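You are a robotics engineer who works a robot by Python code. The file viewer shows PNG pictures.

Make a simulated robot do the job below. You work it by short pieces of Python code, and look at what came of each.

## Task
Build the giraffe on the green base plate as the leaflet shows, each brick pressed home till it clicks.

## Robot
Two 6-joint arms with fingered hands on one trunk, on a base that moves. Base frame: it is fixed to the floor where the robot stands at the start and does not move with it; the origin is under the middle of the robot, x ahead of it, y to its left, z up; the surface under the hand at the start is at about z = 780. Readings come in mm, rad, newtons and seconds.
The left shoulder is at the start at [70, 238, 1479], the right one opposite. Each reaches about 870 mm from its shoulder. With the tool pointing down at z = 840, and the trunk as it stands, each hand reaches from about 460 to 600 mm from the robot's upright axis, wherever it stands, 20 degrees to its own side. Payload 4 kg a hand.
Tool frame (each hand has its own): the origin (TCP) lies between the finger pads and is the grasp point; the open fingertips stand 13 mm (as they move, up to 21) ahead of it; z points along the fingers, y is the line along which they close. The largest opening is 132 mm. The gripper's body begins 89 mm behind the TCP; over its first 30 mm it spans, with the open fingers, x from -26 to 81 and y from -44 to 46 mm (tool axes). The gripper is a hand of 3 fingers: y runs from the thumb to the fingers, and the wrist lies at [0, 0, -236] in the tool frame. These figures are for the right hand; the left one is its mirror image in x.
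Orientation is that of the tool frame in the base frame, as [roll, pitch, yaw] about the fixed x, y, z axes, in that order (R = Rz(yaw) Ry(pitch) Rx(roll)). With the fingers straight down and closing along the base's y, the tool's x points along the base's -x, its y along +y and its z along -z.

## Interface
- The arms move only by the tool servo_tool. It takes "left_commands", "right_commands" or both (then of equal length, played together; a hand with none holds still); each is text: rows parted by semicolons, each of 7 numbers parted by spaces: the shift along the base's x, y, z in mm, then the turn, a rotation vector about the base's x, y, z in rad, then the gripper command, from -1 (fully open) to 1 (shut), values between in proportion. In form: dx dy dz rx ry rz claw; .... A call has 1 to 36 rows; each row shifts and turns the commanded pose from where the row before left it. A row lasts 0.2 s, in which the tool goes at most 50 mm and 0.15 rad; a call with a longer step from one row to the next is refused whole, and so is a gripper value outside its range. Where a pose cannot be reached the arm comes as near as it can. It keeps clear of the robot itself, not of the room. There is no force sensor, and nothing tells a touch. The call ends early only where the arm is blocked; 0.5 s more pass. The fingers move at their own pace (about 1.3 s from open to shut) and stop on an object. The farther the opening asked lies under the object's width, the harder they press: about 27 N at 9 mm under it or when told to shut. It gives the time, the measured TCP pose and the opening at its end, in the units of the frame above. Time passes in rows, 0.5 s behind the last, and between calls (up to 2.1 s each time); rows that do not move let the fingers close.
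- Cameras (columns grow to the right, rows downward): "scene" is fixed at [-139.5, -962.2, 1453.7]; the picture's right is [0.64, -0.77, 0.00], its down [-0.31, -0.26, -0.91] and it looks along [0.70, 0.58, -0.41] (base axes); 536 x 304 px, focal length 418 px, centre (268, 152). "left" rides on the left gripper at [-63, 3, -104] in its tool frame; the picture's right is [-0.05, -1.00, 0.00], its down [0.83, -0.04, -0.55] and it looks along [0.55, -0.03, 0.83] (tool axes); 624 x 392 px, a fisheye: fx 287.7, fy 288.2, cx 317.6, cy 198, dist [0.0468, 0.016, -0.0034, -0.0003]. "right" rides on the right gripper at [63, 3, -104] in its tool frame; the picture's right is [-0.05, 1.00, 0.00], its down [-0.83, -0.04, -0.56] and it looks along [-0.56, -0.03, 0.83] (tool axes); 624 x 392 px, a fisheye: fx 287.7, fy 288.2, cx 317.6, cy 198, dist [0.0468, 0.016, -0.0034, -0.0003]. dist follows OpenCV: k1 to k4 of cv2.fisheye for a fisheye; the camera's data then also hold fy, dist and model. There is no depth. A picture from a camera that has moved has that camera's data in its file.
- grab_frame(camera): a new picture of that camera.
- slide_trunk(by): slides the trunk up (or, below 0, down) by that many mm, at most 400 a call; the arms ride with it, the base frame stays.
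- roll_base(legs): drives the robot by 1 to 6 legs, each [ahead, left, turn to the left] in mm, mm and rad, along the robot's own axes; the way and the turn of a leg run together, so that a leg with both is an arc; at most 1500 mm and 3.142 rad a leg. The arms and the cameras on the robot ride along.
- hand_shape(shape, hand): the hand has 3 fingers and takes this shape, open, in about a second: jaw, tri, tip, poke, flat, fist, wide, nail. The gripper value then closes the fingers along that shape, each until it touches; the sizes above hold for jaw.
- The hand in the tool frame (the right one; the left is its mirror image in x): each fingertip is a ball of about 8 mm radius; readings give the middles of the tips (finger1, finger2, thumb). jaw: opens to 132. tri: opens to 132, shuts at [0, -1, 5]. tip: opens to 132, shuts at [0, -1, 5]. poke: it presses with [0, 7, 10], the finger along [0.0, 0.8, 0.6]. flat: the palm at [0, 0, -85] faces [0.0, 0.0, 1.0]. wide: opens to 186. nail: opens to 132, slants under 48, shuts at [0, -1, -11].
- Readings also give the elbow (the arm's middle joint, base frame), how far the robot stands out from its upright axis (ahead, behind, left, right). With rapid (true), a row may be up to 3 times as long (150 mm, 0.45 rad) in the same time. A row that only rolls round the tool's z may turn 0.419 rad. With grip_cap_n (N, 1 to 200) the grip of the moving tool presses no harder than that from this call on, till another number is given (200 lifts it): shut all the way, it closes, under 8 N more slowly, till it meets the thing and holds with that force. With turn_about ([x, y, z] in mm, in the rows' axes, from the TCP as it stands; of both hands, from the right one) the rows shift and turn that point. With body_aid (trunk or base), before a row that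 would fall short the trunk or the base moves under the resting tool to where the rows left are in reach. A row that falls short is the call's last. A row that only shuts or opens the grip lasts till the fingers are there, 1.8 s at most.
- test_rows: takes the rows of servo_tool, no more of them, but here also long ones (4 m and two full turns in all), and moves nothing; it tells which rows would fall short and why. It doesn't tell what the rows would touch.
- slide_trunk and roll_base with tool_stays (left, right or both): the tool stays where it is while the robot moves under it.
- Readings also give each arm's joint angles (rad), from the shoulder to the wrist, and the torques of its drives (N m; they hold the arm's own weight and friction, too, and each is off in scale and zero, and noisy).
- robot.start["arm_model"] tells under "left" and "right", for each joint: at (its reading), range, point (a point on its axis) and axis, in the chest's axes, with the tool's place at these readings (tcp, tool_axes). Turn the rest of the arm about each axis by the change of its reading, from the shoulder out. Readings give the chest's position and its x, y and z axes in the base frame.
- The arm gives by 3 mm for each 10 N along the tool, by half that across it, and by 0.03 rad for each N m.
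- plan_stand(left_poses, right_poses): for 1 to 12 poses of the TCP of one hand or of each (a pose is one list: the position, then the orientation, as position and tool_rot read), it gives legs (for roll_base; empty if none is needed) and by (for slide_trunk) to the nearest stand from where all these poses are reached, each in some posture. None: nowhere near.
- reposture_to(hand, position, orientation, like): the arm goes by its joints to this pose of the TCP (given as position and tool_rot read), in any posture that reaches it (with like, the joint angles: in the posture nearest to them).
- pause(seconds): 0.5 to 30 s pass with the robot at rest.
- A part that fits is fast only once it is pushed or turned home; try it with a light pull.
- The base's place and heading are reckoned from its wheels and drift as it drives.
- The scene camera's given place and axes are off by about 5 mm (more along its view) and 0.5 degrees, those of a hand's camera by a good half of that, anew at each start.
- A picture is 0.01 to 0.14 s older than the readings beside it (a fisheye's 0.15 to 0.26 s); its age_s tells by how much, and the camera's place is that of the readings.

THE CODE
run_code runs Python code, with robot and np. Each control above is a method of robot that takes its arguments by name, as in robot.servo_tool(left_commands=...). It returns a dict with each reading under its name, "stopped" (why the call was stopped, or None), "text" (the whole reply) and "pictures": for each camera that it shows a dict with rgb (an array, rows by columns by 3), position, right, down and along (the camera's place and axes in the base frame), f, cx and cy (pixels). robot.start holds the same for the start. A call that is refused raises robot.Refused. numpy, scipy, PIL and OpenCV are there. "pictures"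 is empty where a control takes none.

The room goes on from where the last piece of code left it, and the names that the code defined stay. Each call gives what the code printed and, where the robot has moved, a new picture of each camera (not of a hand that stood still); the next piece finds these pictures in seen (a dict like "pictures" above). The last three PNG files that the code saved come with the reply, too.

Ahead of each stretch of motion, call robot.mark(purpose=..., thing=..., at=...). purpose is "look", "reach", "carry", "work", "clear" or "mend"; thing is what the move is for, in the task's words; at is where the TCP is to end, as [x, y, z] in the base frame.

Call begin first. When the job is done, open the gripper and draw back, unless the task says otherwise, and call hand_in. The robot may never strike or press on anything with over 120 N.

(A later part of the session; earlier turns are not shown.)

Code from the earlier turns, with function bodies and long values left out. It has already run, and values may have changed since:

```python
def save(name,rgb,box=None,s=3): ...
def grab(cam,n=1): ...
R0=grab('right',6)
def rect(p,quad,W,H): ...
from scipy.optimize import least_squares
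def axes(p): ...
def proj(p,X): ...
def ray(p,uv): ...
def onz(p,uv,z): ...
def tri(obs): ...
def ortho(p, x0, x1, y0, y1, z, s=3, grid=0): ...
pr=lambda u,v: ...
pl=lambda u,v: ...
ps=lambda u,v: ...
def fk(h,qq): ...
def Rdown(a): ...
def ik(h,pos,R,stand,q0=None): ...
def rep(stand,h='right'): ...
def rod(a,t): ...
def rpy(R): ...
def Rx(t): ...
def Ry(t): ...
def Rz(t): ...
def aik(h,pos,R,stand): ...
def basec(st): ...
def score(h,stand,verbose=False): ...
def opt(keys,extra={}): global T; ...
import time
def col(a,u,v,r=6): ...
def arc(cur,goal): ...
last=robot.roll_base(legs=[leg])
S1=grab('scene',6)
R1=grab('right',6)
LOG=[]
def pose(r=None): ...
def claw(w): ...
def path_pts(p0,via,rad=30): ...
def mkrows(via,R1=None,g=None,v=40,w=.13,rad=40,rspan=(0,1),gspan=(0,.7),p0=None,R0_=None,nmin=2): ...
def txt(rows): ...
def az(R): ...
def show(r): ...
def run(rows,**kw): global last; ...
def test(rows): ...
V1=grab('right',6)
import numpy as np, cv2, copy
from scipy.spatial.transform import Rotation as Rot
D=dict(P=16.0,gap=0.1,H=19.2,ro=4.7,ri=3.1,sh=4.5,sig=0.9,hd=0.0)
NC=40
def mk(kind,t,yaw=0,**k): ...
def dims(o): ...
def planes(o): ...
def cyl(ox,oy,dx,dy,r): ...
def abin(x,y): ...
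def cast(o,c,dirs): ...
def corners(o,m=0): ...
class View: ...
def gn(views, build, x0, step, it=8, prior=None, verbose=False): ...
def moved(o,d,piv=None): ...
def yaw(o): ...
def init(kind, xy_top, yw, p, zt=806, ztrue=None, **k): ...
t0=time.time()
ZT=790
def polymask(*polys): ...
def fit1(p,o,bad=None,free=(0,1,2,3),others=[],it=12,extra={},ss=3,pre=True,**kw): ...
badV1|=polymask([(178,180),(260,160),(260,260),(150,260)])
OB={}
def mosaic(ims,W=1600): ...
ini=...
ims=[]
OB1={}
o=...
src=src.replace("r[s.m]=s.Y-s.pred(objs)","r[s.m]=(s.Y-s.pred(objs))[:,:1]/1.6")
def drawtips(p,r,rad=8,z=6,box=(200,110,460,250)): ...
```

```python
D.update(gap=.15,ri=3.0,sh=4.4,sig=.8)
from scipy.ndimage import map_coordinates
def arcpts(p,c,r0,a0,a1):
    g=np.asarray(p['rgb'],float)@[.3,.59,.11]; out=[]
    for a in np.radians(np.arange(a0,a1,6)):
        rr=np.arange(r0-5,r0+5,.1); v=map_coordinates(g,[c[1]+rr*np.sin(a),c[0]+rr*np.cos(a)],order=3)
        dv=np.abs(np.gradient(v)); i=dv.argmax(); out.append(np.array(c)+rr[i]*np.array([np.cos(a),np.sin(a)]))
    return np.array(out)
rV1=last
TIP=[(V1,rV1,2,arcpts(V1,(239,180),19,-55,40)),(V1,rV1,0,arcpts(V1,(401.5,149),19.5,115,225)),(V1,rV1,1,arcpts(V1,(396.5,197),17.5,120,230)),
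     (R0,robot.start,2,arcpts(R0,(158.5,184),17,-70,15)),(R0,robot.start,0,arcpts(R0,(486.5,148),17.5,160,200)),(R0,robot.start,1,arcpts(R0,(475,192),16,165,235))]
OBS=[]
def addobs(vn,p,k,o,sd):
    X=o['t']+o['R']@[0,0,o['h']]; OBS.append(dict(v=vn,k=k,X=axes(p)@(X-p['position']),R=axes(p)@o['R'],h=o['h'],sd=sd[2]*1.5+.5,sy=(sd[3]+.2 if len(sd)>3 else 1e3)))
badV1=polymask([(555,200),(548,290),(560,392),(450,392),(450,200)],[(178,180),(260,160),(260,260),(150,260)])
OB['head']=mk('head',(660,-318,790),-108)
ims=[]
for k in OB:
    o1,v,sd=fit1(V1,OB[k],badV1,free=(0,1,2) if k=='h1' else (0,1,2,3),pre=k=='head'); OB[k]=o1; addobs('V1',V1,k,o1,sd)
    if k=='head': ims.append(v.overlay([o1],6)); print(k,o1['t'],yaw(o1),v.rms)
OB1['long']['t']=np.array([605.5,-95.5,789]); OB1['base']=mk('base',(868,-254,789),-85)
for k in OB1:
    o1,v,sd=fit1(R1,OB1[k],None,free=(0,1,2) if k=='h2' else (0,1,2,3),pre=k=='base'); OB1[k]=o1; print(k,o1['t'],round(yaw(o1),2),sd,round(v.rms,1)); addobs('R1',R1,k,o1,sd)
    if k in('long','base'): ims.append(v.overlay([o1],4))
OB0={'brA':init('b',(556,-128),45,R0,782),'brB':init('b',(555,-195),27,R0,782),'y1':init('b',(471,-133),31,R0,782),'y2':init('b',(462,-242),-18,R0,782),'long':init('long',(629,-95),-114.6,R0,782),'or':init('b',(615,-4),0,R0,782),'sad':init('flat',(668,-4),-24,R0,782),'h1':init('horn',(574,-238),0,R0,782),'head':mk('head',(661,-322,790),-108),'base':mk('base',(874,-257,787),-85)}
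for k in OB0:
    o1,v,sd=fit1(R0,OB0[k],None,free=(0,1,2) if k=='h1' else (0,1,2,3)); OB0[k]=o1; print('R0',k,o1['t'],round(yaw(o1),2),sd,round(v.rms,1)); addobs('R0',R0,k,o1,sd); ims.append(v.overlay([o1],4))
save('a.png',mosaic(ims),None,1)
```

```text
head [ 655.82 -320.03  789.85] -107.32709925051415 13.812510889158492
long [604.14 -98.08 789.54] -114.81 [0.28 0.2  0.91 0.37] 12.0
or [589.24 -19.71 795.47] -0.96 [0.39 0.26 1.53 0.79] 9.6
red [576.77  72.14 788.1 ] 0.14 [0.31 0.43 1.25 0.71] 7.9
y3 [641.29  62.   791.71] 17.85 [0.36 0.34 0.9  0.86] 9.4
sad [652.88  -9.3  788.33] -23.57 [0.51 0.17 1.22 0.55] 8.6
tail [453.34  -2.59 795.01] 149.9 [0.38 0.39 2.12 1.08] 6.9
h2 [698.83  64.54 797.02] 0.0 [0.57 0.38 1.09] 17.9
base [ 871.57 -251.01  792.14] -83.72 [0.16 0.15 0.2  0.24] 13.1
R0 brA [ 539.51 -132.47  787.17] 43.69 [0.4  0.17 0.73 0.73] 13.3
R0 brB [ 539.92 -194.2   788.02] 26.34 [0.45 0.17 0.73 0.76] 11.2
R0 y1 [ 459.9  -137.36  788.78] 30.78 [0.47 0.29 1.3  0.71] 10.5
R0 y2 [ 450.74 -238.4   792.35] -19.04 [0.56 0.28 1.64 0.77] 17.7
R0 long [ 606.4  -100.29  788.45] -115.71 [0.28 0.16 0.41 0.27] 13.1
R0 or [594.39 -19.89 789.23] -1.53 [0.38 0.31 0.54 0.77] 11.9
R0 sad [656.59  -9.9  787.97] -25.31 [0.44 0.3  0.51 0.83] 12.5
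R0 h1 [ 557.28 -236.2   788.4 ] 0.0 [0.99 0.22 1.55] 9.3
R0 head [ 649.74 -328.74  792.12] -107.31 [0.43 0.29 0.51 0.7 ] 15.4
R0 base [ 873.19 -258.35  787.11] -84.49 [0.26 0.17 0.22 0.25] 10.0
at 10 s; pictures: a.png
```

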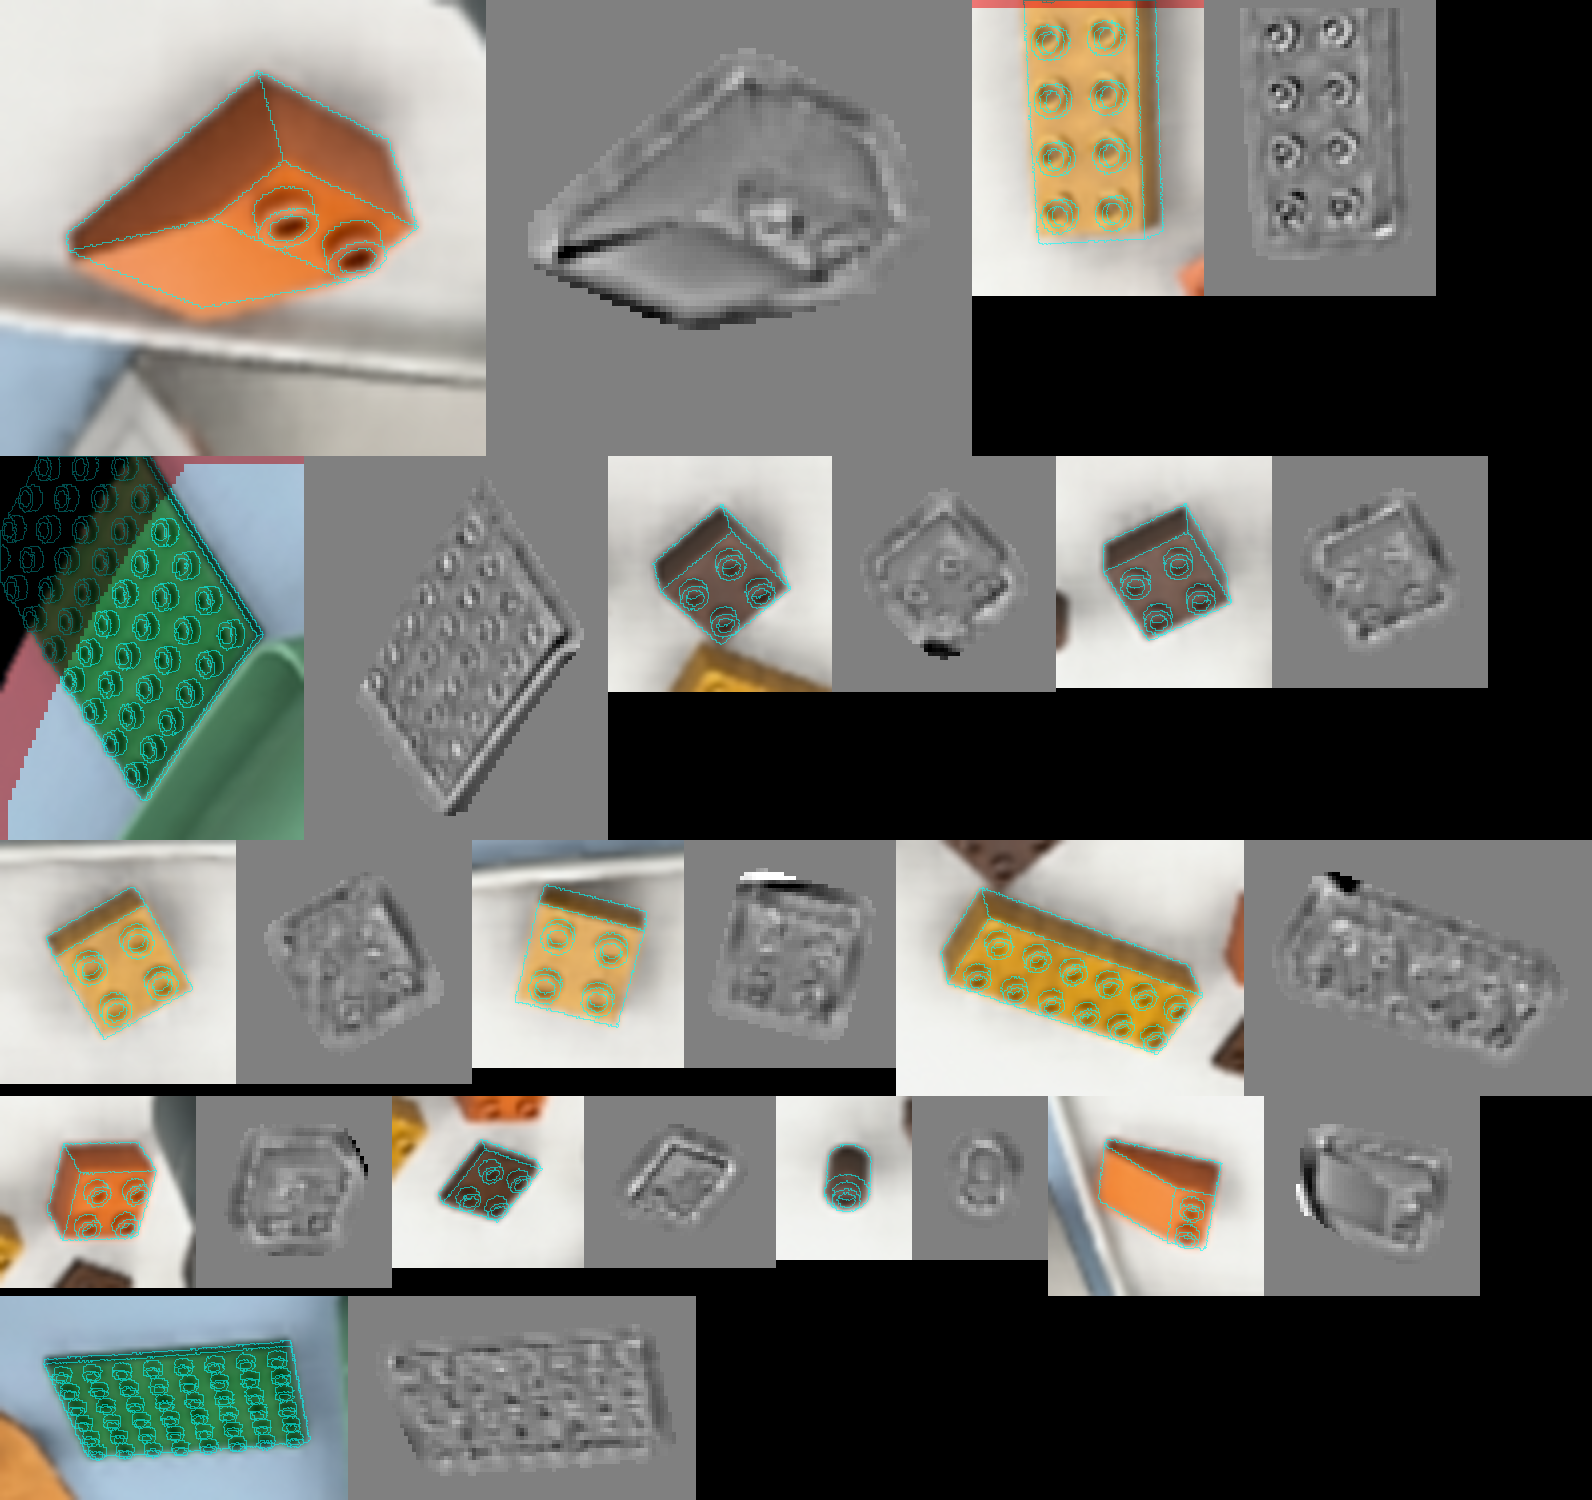

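```python
VIEWS={'R0':(R0,robot.start),'R1':(R1,None),'V1':(V1,rV1)}
for p,r in ((R0,robot.start),(V1,rV1)):
    t,R=pose(r); print((p['position']-t)@R, np.round(axes(p)@R,4).ravel())
HE=np.zeros(6)
def corr(p,he=None):
    he=HE if he is None else he
    A=axes(p); q_=dict(p); q_['position']=p['position']+he[:3]@A
    A2=Rot.from_rotvec(he[3:]/1000).as_matrix().T@A; q_['right'],q_['down'],q_['along']=A2; return q_
def BA(verbose=True,old=('R0',)):
    names=sorted({o['k'] for o in OBS}); vs=sorted({o['v'] for o in OBS})
    X0=[]
    for k in names:
        o=[o for o in OBS if o['k']==k][-1]; p=VIEWS[o['v']][0]; X0+=list((p['position']+o['X']@axes(p))[:2])
    x0=np.r_[HE,0,0,0,787,786,8,X0,np.zeros(6*len(vs)),np.zeros(3*len(TIP))]; n1=12+2*len(names); n2=n1+6*len(vs)
    def f(x,parts=False):
        he=x[:6]; res=[he[:3]/3,he[3:]/6,x[n1:n2]/np.tile([.5,.5,.5,2,2,2],len(vs)),x[n2:]/.5,[(x[11]-8)/.3]]; info=[]
        for o in OBS:
            j=vs.index(o['v']); p=corr(corr(VIEWS[o['v']][0],x[n1+6*j:n1+6*j+6]),he); i=names.index(o['k'])
            X=np.r_[x[12+2*i:14+2*i],(x[10] if o['k']=='base' else x[9])+o['h']]
            if o['v'] in old: X=Rz(x[8]/1000)@(X-[600,-150,0])+[600+x[6],-150+x[7],0]
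            c=axes(p)@(X-p['position']); d=np.linalg.norm(o['X']); u=o['X']/d; e=c-o['X']; el=e@u
            w=3 if o['k'] in ('head','base','h2') or (o['k']=='long' and o['v']=='R1') else 1
            res+=[(e-el*u)/(d*.001*w),[el/o['sd']/w]]; info.append((o['v'],o['k'],(e-el*u).round(1),round(el,1)))
        for n,(p,r,i,pts) in enumerate(TIP):
            t,R=pose(r); p=corr(p,he); X=t+R@(r['right_fingertips'][i]+x[n2+3*n:n2+3*n+3])-p['position']; d=ray(p,pts)
            res.append((np.linalg.norm(np.cross(d,X),axis=1)-x[11])/.4)
        return info if parts else np.concatenate([np.ravel(a) for a in res])
    s=least_squares(f,x0,loss='soft_l1'); x=s.x; sd=np.sqrt(np.diag(np.linalg.pinv(s.jac.T@s.jac)))
    print('he',x[:6],sd[:6],'\nbase',x[6:9],'z',x[9:12],sd[9:12],'cost',s.cost)
    if verbose:
        for a in f(x,True): print(a)
    print({v:x[n1+6*j:n1+6*j+6] for j,v in enumerate(vs)})
    return x,{k:x[12+2*i:14+2*i] for i,k in enumerate(names)}
x,XY=BA(); print(XY)
t,R=pose(rV1); print('camera in tool',(corr(V1,x[:6])['position']-t)@R)
save('a.png',drawtips(corr(V1,x[:6]),rV1),None,1)
```

```text
[  63.81    2.66 -104.27] [-0.05  1.   -0.   -0.83 -0.04 -0.56 -0.56 -0.03  0.83]
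[  63.56    4.11 -104.51] [-0.05  1.    0.   -0.83 -0.04 -0.55 -0.55 -0.03  0.83]
he [-0.91  0.77  4.71 -4.31  1.16 -0.07] [0.6  0.46 0.83 2.73 3.75 3.07] 
base [  4.25  -5.25 -16.6 ] z [786.84 786.96   8.04] [0.93 2.02 0.2 ] cost 16.644034910644564
('V1', 'brB', array([ 0., -0., -0.]), np.float64(0.2))
('V1', 'brA', array([ 0., -0., -0.]), np.float64(1.2))
('V1', 'y2', array([-0.,  0., -0.]), np.float64(-0.2))
('V1', 'h1', array([ 0., -0., -0.]), np.float64(0.6))
('V1', 'long', array([ 0.,  0., -0.]), np.float64(0.5))
('V1', 'head', array([-0.1, -0.1,  0.1]), np.float64(0.6))
('V1', 'y1', array([-0.,  0.,  0.]), np.float64(-0.7))
('R1', 'long', array([-0.2, -1.4, -1.1]), np.float64(-1.0))
('R1', 'or', array([-0.,  0., -0.]), np.float64(5.4))
('R1', 'red', array([-0.,  0.,  0.]), np.float64(-1.9))
('R1', 'y3', array([ 0., -0., -0.]), np.float64(2.0))
('R1', 'sad', array([0.1, 0.2, 0.1]), np.float64(-2.0))
('R1', 'tail', array([-0., -0.,  0.]), np.float64(4.8))
('R1', 'h2', array([ 0.1, -0.1,  0. ]), np.float64(8.6))
('R1', 'base', array([-0. , -0.4, -0.4]), np.float64(1.6))
('R0', 'brA', array([-0., -0.,  0.]), np.float64(-2.3))
('R0', 'brB', array([-0.,  0.,  0.]), np.float64(-1.3))
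('R0', 'y1', array([ 0.1,  0.1, -0. ]), np.float64(-0.7))
('R0', 'y2', array([0.1, 0.1, 0. ]), np.float64(3.0))
('R0', 'long', array([ 0.2, -0.1, -0.1]), np.float64(-0.4))
('R0', 'or', array([-0. , -0.1,  0. ]), np.float64(0.6))
('R0', 'sad', array([-0.4,  0.1,  0.1]), np.float64(-0.8))
('R0', 'h1', array([-0.1, -0.1, -0. ]), np.float64(-0.9))
('R0', 'head', array([ 0.1, -0.1,  0.1]), np.float64(4.9))
('R0', 'base', array([1.2, 0.1, 0. ]), np.float64(-1.0))
{'R0': array([-0.  ,  0.1 , -0.16, -0.49, -0.  , -0.  ]), 'R1': array([ 0.02, -0.05,  0.09,  0.1 ,  0.26,  0.16]), 'V1': array([ 0.02, -0.03,  0.08,  0.08, -0.52, -0.3 ])}
{'base': array([ 874.82, -247.73]), 'brA': array([ 538.43, -129.4 ]), 'brB': array([ 540.43, -190.71]), 'h1': array([ 558.65, -232.34]), 'h2': array([705.12,  71.08]), 'head': array([ 656.47, -324.37]), 'long': array([605.65, -95.45]), 'or': array([592.77, -15.21]), 'red': array([578.52,  75.68]), 'sad': array([654.26,  -5.02]), 'tail': array([454.72,   2.03]), 'y1': array([ 459.91, -135.24]), 'y2': array([ 453.81, -236.61]), 'y3': array([644.13,  66.74])}
camera in tool [  60.36    3.03 -101.03]
at 10 s; pictures: a.png
```

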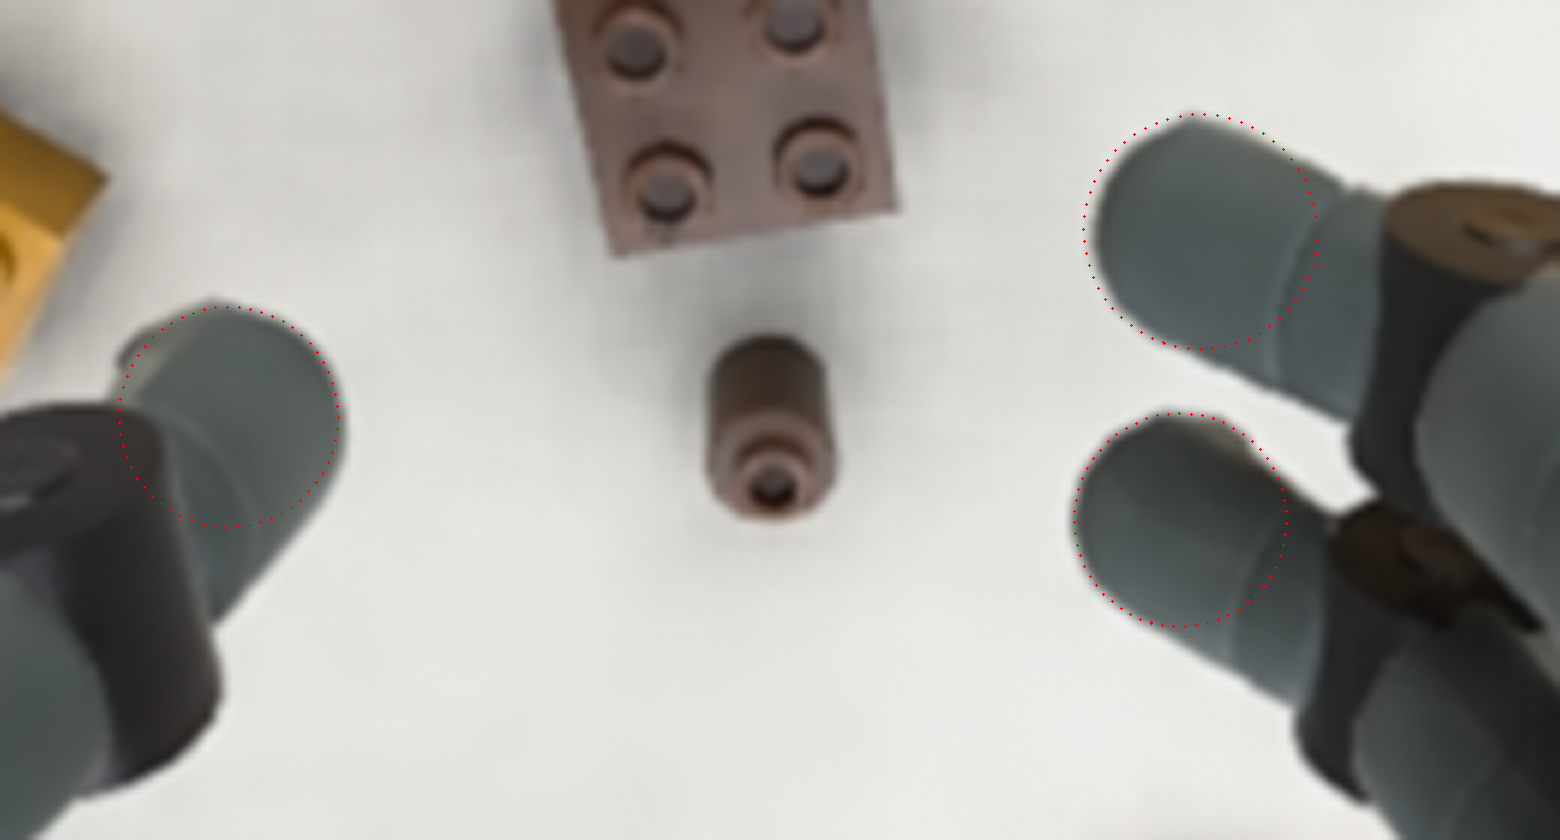

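```python
HE=x[:6].copy(); ZT=786.8
print('reply cam',last['pictures']['right']['position'],'grab',V1['position'])
CT=np.array([63.3,3.2,-104.2])
def look(n=5):
    p=grab('right',n); c=corr(p); c['raw']=p; return c
tgt=[540.4,-190.7,807]
robot.mark(purpose='reach',thing='brown 2x2 brick',at=tgt)
run(mkrows([tgt],Rdown(117.3),claw(48),v=20,rspan=(0,.6)))
V2=look(); rV2=last
t,R=pose(); print((V2['raw']['position']-t)@R)
o,v,sd=fit1(V2,mk('b',(540.4,-190.7,ZT),27.3),polymask([(0,100),(262,130),(275,260),(0,392)],[(624,100),(375,110),(372,260),(624,392)])); print(o['t'],yaw(o),sd,'in tool',(o['t']-t)@R)
save('a.png',drawtips(V2,last),None,1); save('b.png',v.overlay([o]),None,1)
```

```text
Traceback (most recent call last):
  File "code22", line 3, in <module>
    print('reply cam',last['pictures']['right']['position'],'grab',V1['position'])
                      ~~~~~~~~~~~~~~~~^^^^^^^^^
KeyError: 'right'
at 10 s; pictures: none, as the robot has not moved
```

```python
CT=np.array([63.3,3.2,-104.2])
def look(n=5):
    p=grab('right',n); c=corr(p); c['raw']=p; return c
tgt=[540.4,-190.7,807]
robot.mark(purpose='reach',thing='brown 2x2 brick',at=tgt)
run(mkrows([tgt],Rdown(117.3),claw(48),v=20,rspan=(0,.6)))
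V2=look(); rV2=last
t,R=pose(); print((V2['raw']['position']-t)@R)
o,v,sd=fit1(V2,mk('b',(540.4,-190.7,ZT),27.3),polymask([(0,100),(262,130),(275,260),(0,392)],[(624,100),(375,110),(372,260),(624,392)])); print(o['t'],yaw(o),sd,'in tool',(o['t']-t)@R)
save('a.png',drawtips(V2,last),None,1); save('b.png',v.overlay([o]),None,1)
```

```text
t 11.3 pos [ 540.3 -191.5  805.8] az 117.40 z-axis [-3. -2.] open 48.6 stop None chest z 1478.0
   q [-0.567, 0.152, 0.0, 1.731, 0.141, -1.164, 0.78] tq [-1.4, 1.42, 0.13, 5.84, -0.08, 0.11, 0.09] tips [[12.5, 32.1, 5.0], [-11.7, 32.8, 4.6], [0.3, -33.6, 4.5]]
    {"right joints allow a turn about the tool's z of": [2.094, -3.665]}
[  64.92    4.1  -105.62]
[ 537.41 -187.16  790.64] 24.155081563926686 [0.88 1.51 3.07 3.2 ] in tool [ 5.18 -0.51 15.16]
at 11 s; pictures: scene, right, a.png, b.png
```

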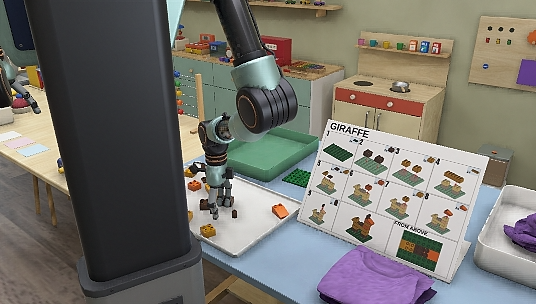

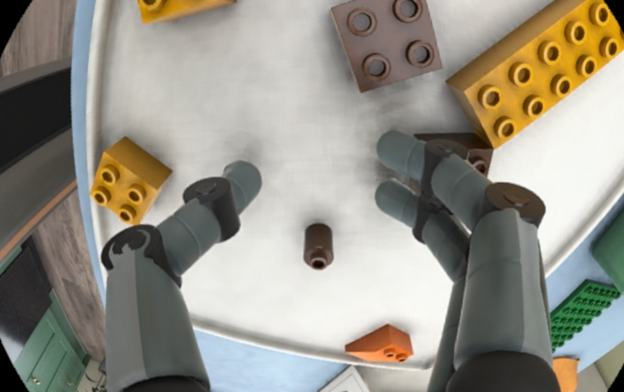

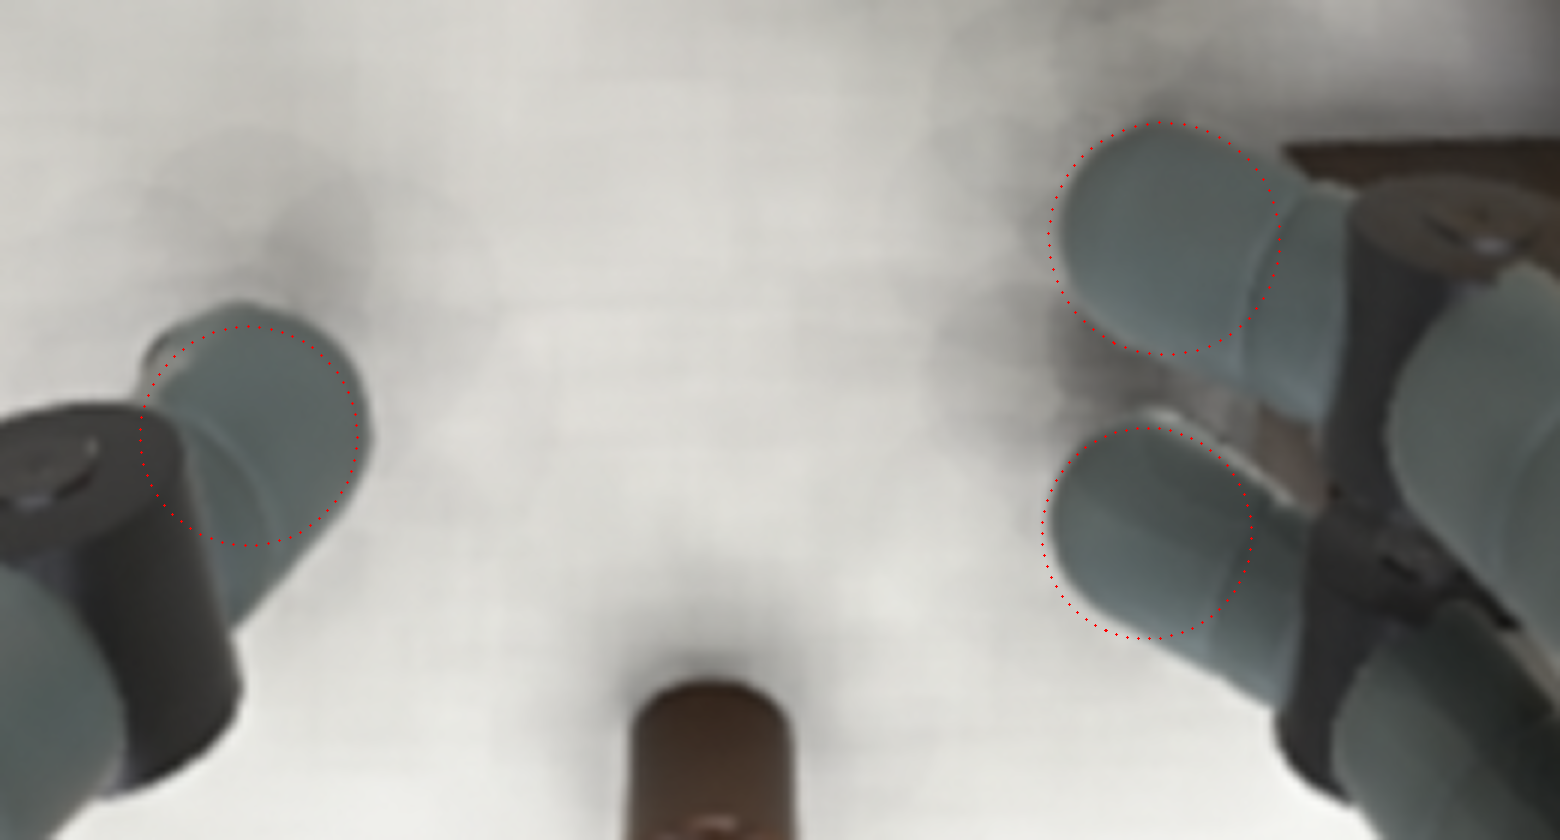

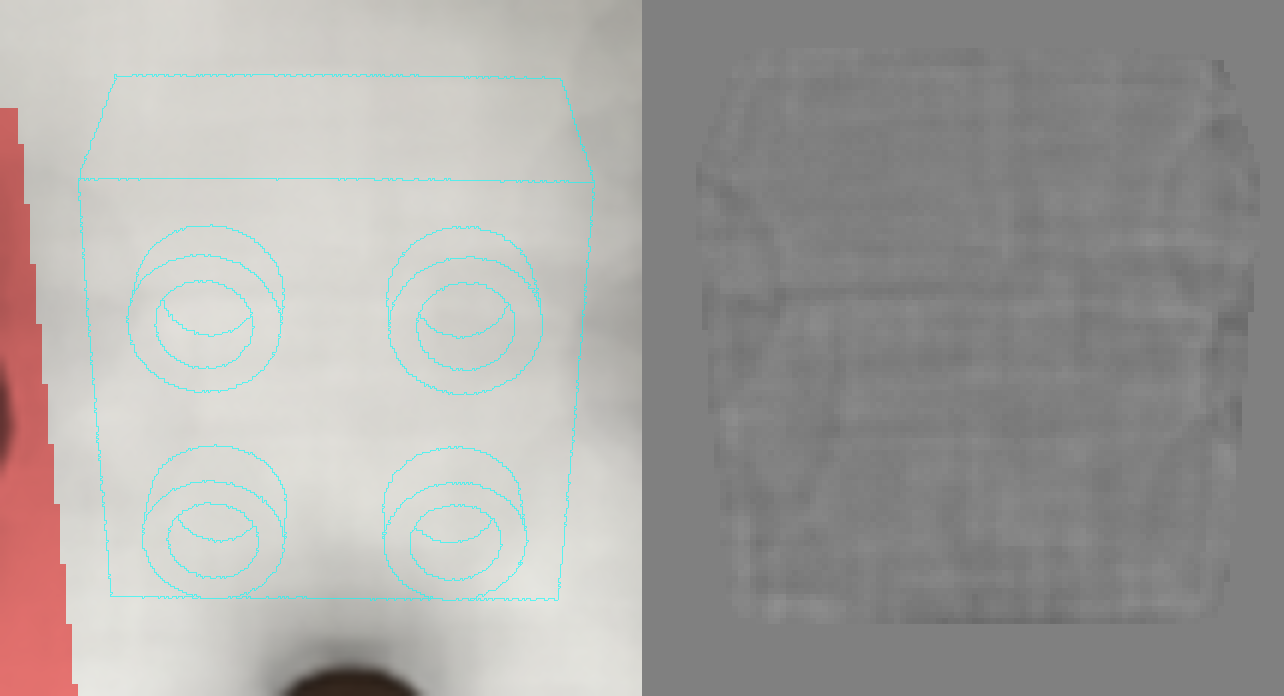

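```python
print(np.array(LOG[-1][0])); print(np.array(LOG[-2][0])[-3:]); print(last['text'])
S2=grab('scene',6)
save('a.png',np.hstack([S1['rgb'][150:260,170:300],S2['rgb'][150:260,170:300]]),None,6)
save('b.png',V2['rgb'],(330,0,624,260),5)
save('c.png',ortho(V2,420,700,-300,-60,806,4,20),None,1)
```

```text
[[  0.25  -0.02  -7.31   0.     0.     0.02   0.22]
 [  0.6   -0.05 -17.96   0.     0.     0.06   0.24]
 [  0.6   -0.05 -17.96   0.     0.     0.05   0.27]
 [  0.6   -0.05 -17.96   0.     0.     0.     0.27]
 [  0.25  -0.02  -7.31   0.     0.     0.     0.27]]
[[ 0.13 -4.17 -3.13  0.   -0.   -0.05  0.21]
 [ 0.09 -2.71 -2.04  0.   -0.   -0.03  0.21]
 [ 0.04 -1.26 -0.95  0.   -0.   -0.02  0.21]]
time: 11.3
left_position: [212.5, 305.7, 1069.2]
left_tool_rot: [-3.141, -0.001, -1.908]
left_opening: 131.8
left_shape: jaw
left_fingertips: [[-12.5, 74.4, 5.5], [11.9, 73.1, 4.6], [0.5, -75.3, 3.0]]
left_joint angles: [0.532, -0.117, 0.0, 1.41, -0.108, -1.944, 1.592]
left_joint torques: [13.41, -0.08, 0.23, 7.3, 0.09, -0.01, -0.03]
left_elbow: [104.8, 20.1, 1221.6]
right_position: [540.3, -191.5, 805.8]
right_tool_rot: [-3.138, 0.0, 2.049]
right_opening: 48.6
right_shape: jaw
right_fingertips: [[12.5, 32.1, 5.0], [-11.7, 32.8, 4.6], [0.3, -33.6, 4.5]]
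right_joint angles: [-0.567, 0.152, 0.0, 1.731, 0.141, -1.164, 0.78]
right_joint torques: [-1.4, 1.42, 0.13, 5.84, -0.08, 0.11, 0.09]
right_elbow: [450.2, -454.4, 1196.9]
right joints allow a turn about the tool's z of: [2.094, -3.665]
trunk travel left (down, up): [-925.0, 15.0]
robot x, y, heading: [212.1, -290.4, 1.232]
stands out: [651.0, 267.0, 298.0, 344.0]
chest position: [205.9, -287.2, 1478.0]
chest axes: [[0.3315, 0.9434, -0.0016], [-0.9434, 0.3315, 0.0003], [0.0008, 0.0014, 1.0]]
at 11 s; pictures: a.png, b.png, c.png
```

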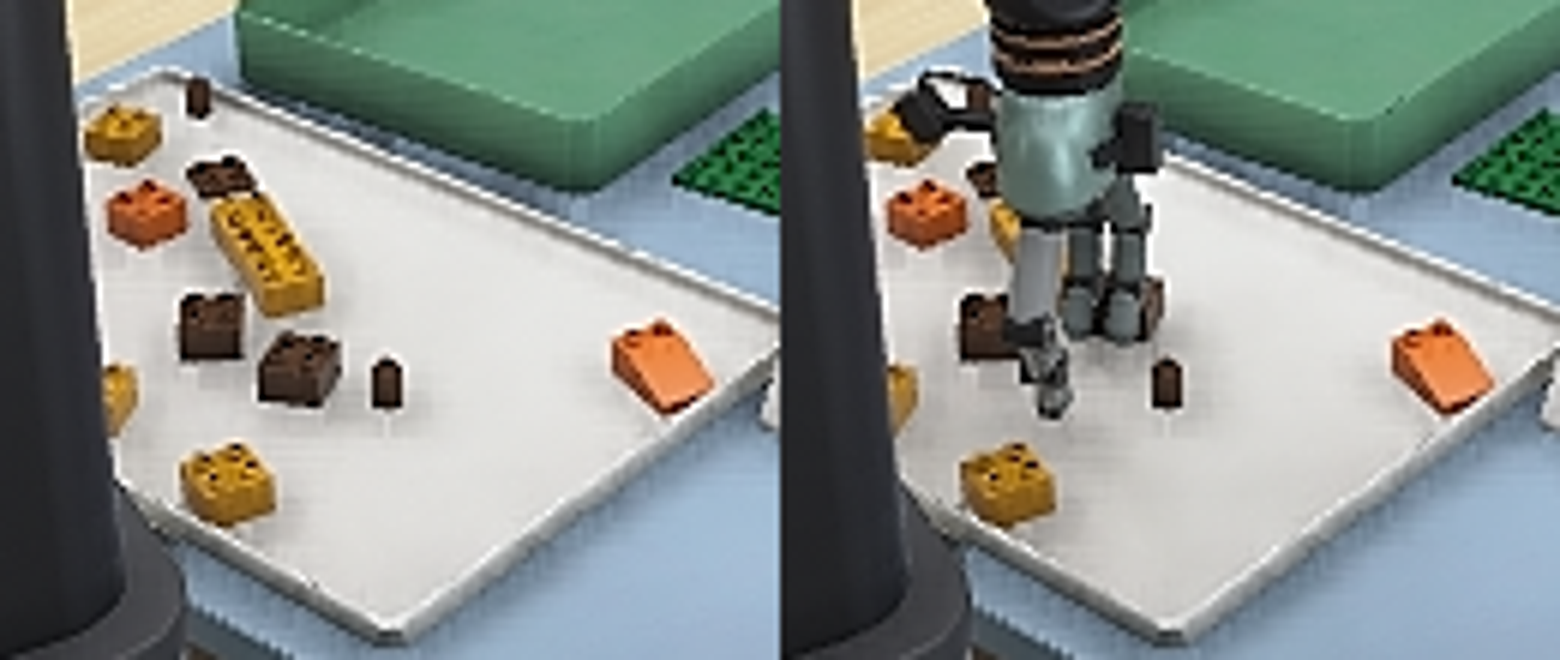

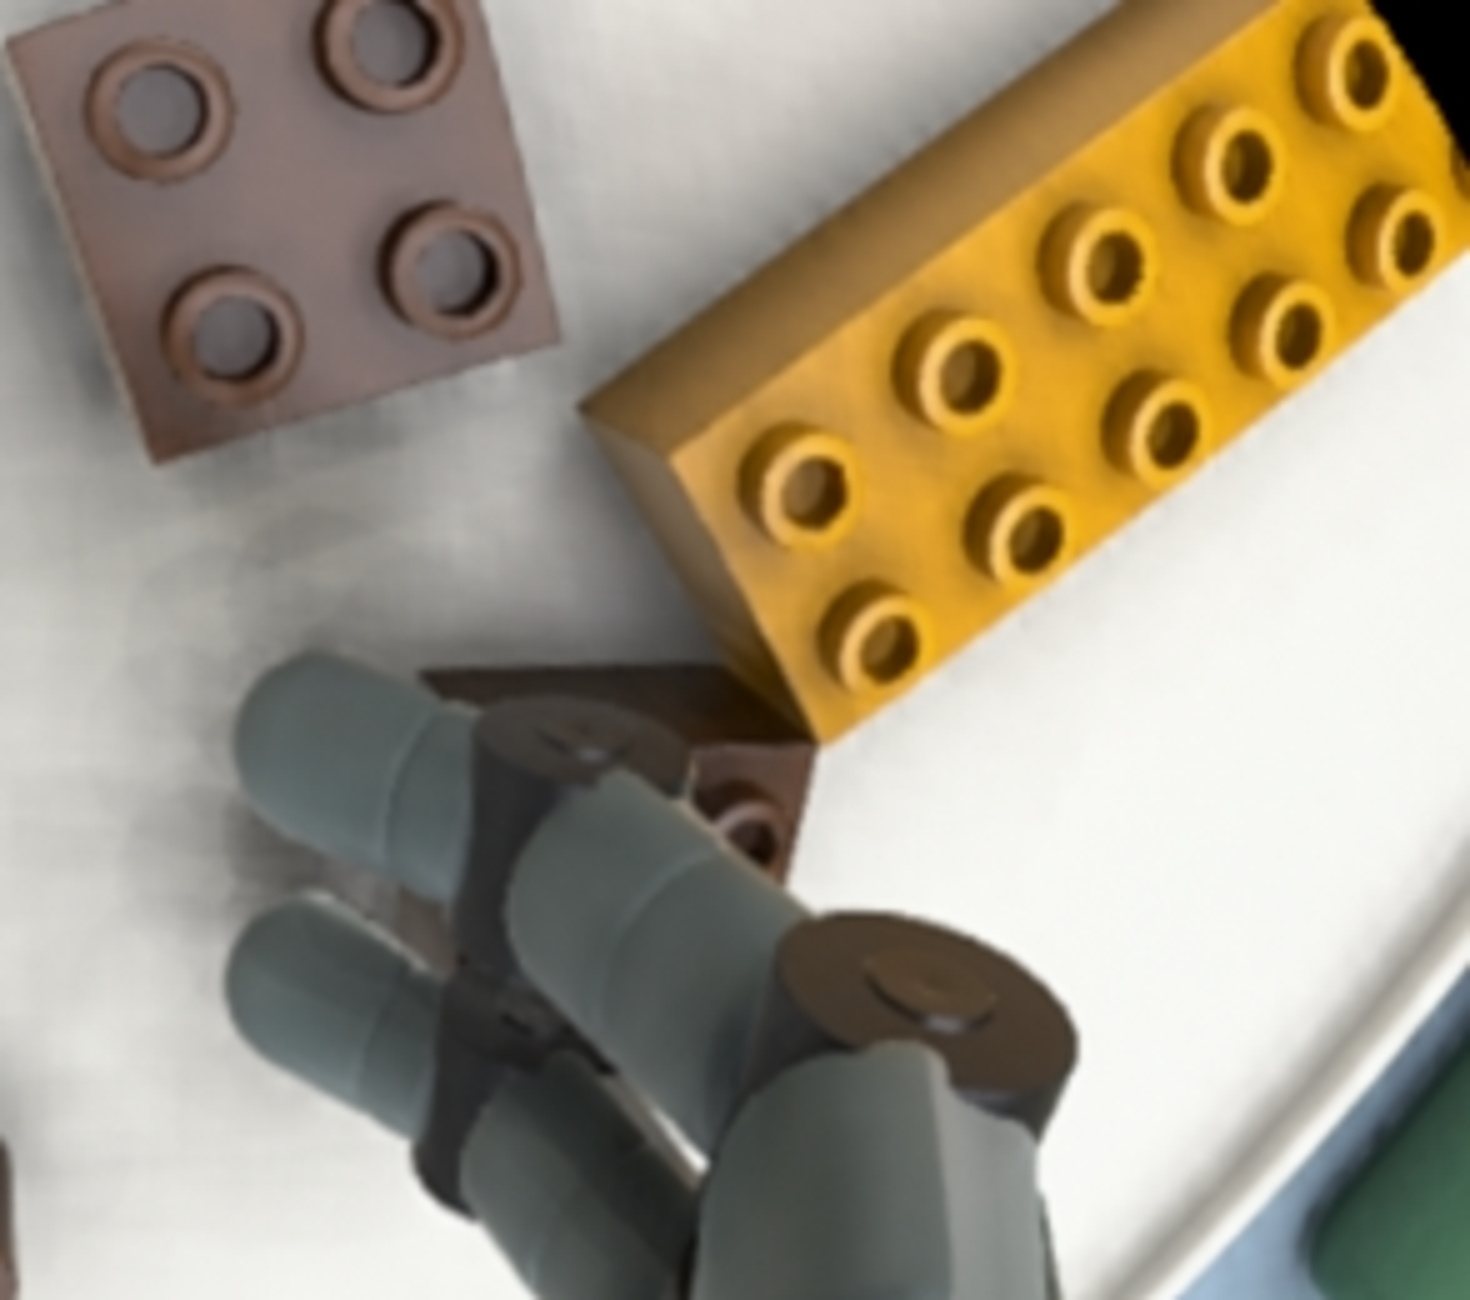

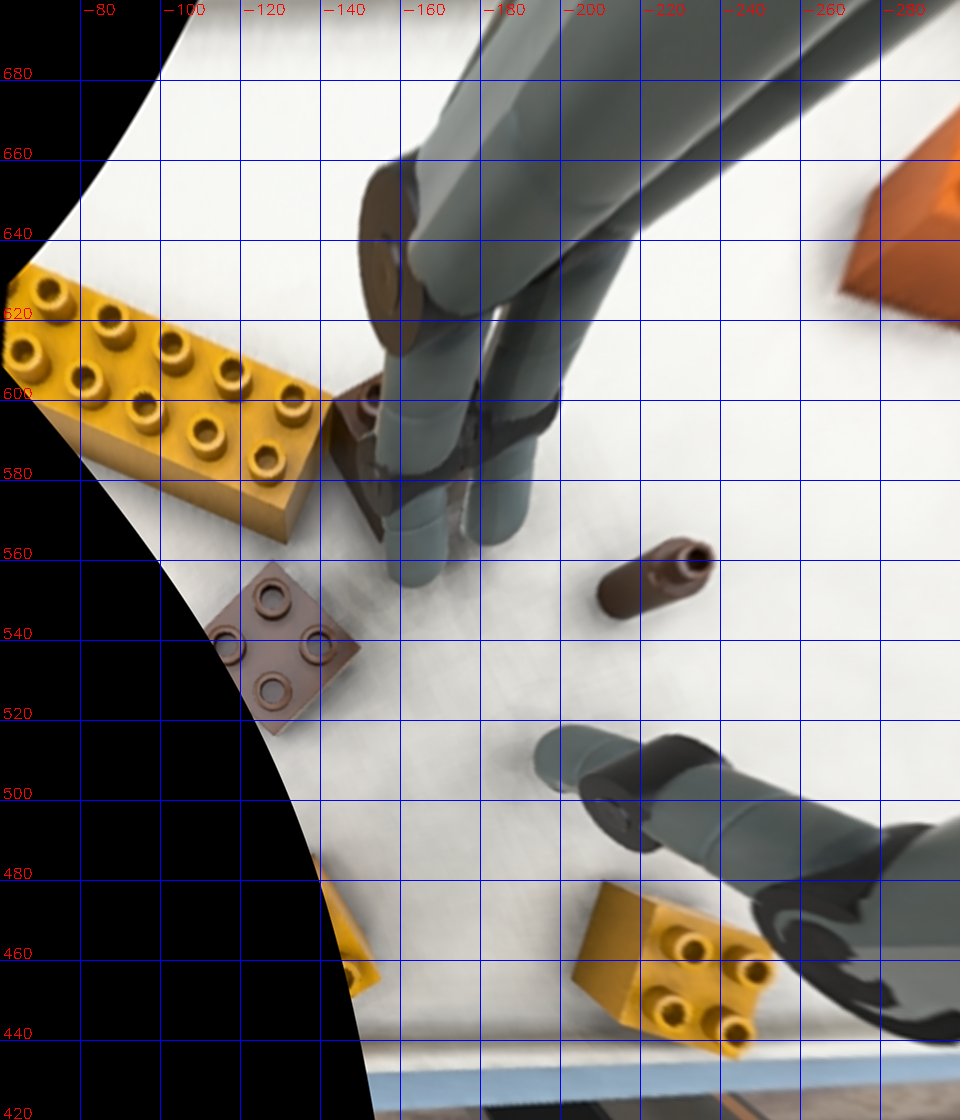

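```python
def capsule_mask(p,r,extra=1.5,t=None,R=None):
    # fingers as chains of balls, placed by the nominal mount
    A=axes(p['raw']); 
    Rt,tt=toolfromcam(p)
    m=np.zeros((392,624),np.uint8)
    for i,c in enumerate(r['right_fingertips']):
        c=np.array(c,float); s=1 if i<2 else -1
        ch=[(c,8.6),(c+[0,s*14,-15],9.5),(c+[0,s*18,-19],14),(np.array([c[0],s*(abs(c[1])*.55+42),-38]),16),(np.array([c[0],s*35,-90]),17)]
        for (a,ra),(b,rb) in zip(ch[:-1],ch[1:]):
            for u in np.linspace(0,1,10):
                X=tt+Rt@(a+(b-a)*u); rad=ra+(rb-ra)*u+extra; d=X-p['position']; d/=np.linalg.norm(d); e1=np.cross(d,[1,0,0]); e1/=np.linalg.norm(e1); e2=np.cross(d,e1)
                th=np.linspace(0,6.28,24)[:,None]; cv2.fillPoly(m,[np.int32(proj(p,X+rad*(e1*np.cos(th)+e2*np.sin(th))).round())],1)
    return m>0
ACT=np.mean([axes(p)@pose(r)[1] for p,r in ((R0,robot.start),(V1,rV1),(V2['raw'],rV2))],0); u_,_,vt=np.linalg.svd(ACT); ACT=u_@vt
def toolfromcam(p):
    p=p.get('raw',p); Rt=axes(p).T@ACT; return Rt,p['position']-Rt@CT
for p,r in ((R0,robot.start),(V1,rV1),(V2['raw'],rV2)):
    print(Rot.from_matrix(ACT.T@axes(p)@pose(r)[1]).as_rotvec()*1000)
bad=capsule_mask(V2,rV2); im=V2['rgb'].copy(); im[bad]*=np.array([1,.6,.6]); save('a.png',im,None,2.5)
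W={'brA':mk('b',[*XY['brA'],ZT],45),'long':mk('long',[*XY['long'],ZT],-114.6),'y2':mk('b',[*XY['y2'],ZT],-18),'y1':mk('b',[*XY['y1'],ZT],31.5),'h1':mk('horn',[*XY['h1'],ZT]),'head':mk('head',[*XY['head'],ZT],-107.3,lip=6),
 'brB':mk('b',[596.6,-164.5,ZT],27),'or':mk('b',[*XY['or'],ZT],-.8),'y3':mk('b',[*XY['y3'],ZT],18),'red':mk('b',[*XY['red'],ZT],0),'sad':mk('flat',[*XY['sad'],ZT],-23.6),'tail':mk('tail',[*XY['tail'],ZT],150,lip=6),'h2':mk('horn',[*XY['h2'],ZT]),'base':mk('base',[*XY['base'],787],-83.7)}
ims=[]
for k in ('brA','long','y2','h1','head','brB'):
    o,v,sd=fit1(V2,W[k],bad,free=(0,1,2) if k=='h1' else (0,1,3) if k=='brB' else (0,1,2,3),others=[W['long']] if k=='brB' else [],extra={'lip':6} if k=='head' else {}); print(k,o['t'],o['t']-W[k]['t'],round(yaw(o),2),sd,o['lip']); ims.append(v.overlay([o]+([W['long']] if k=='brB' else []),3))
    if k=='brB': W[k]=o
    else: addobs('V2',V2,k,o,sd)
VIEWS['V2']=(V2['raw'],rV2)
save('b.png',mosaic(ims),None,1)
```

```text
[0.55 1.78 0.66]
[-0.99 -0.09 -0.59]
[ 0.44 -1.69 -0.07]
brA [ 538.32 -128.14  786.12] [-0.11  1.27 -0.68] 45.23 [0.06 0.03 0.23 0.14] None
long [606.4  -93.38 786.14] [ 0.75  2.07 -0.66] -113.51 [0.06 0.03 0.08 0.05] None
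y2 [ 453.48 -235.87  785.2 ] [-0.33  0.75 -1.6 ] -18.1 [0.15 0.2  0.24 0.27] None
h1 [ 559.09 -231.96  784.76] [ 0.44  0.37 -2.04] 0.0 [0.12 0.24 0.29] None
head [ 657.12 -323.7   785.36] [ 0.65  0.67 -1.44] -107.58 [0.18 0.21 0.15 0.41 0.28] 6.439906262250354
brB [ 591.68 -161.87  786.8 ] [-4.92  2.63  0.  ] 26.41 [2.91 1.63 4.12] None
at 11 s; pictures: a.png, b.png
```

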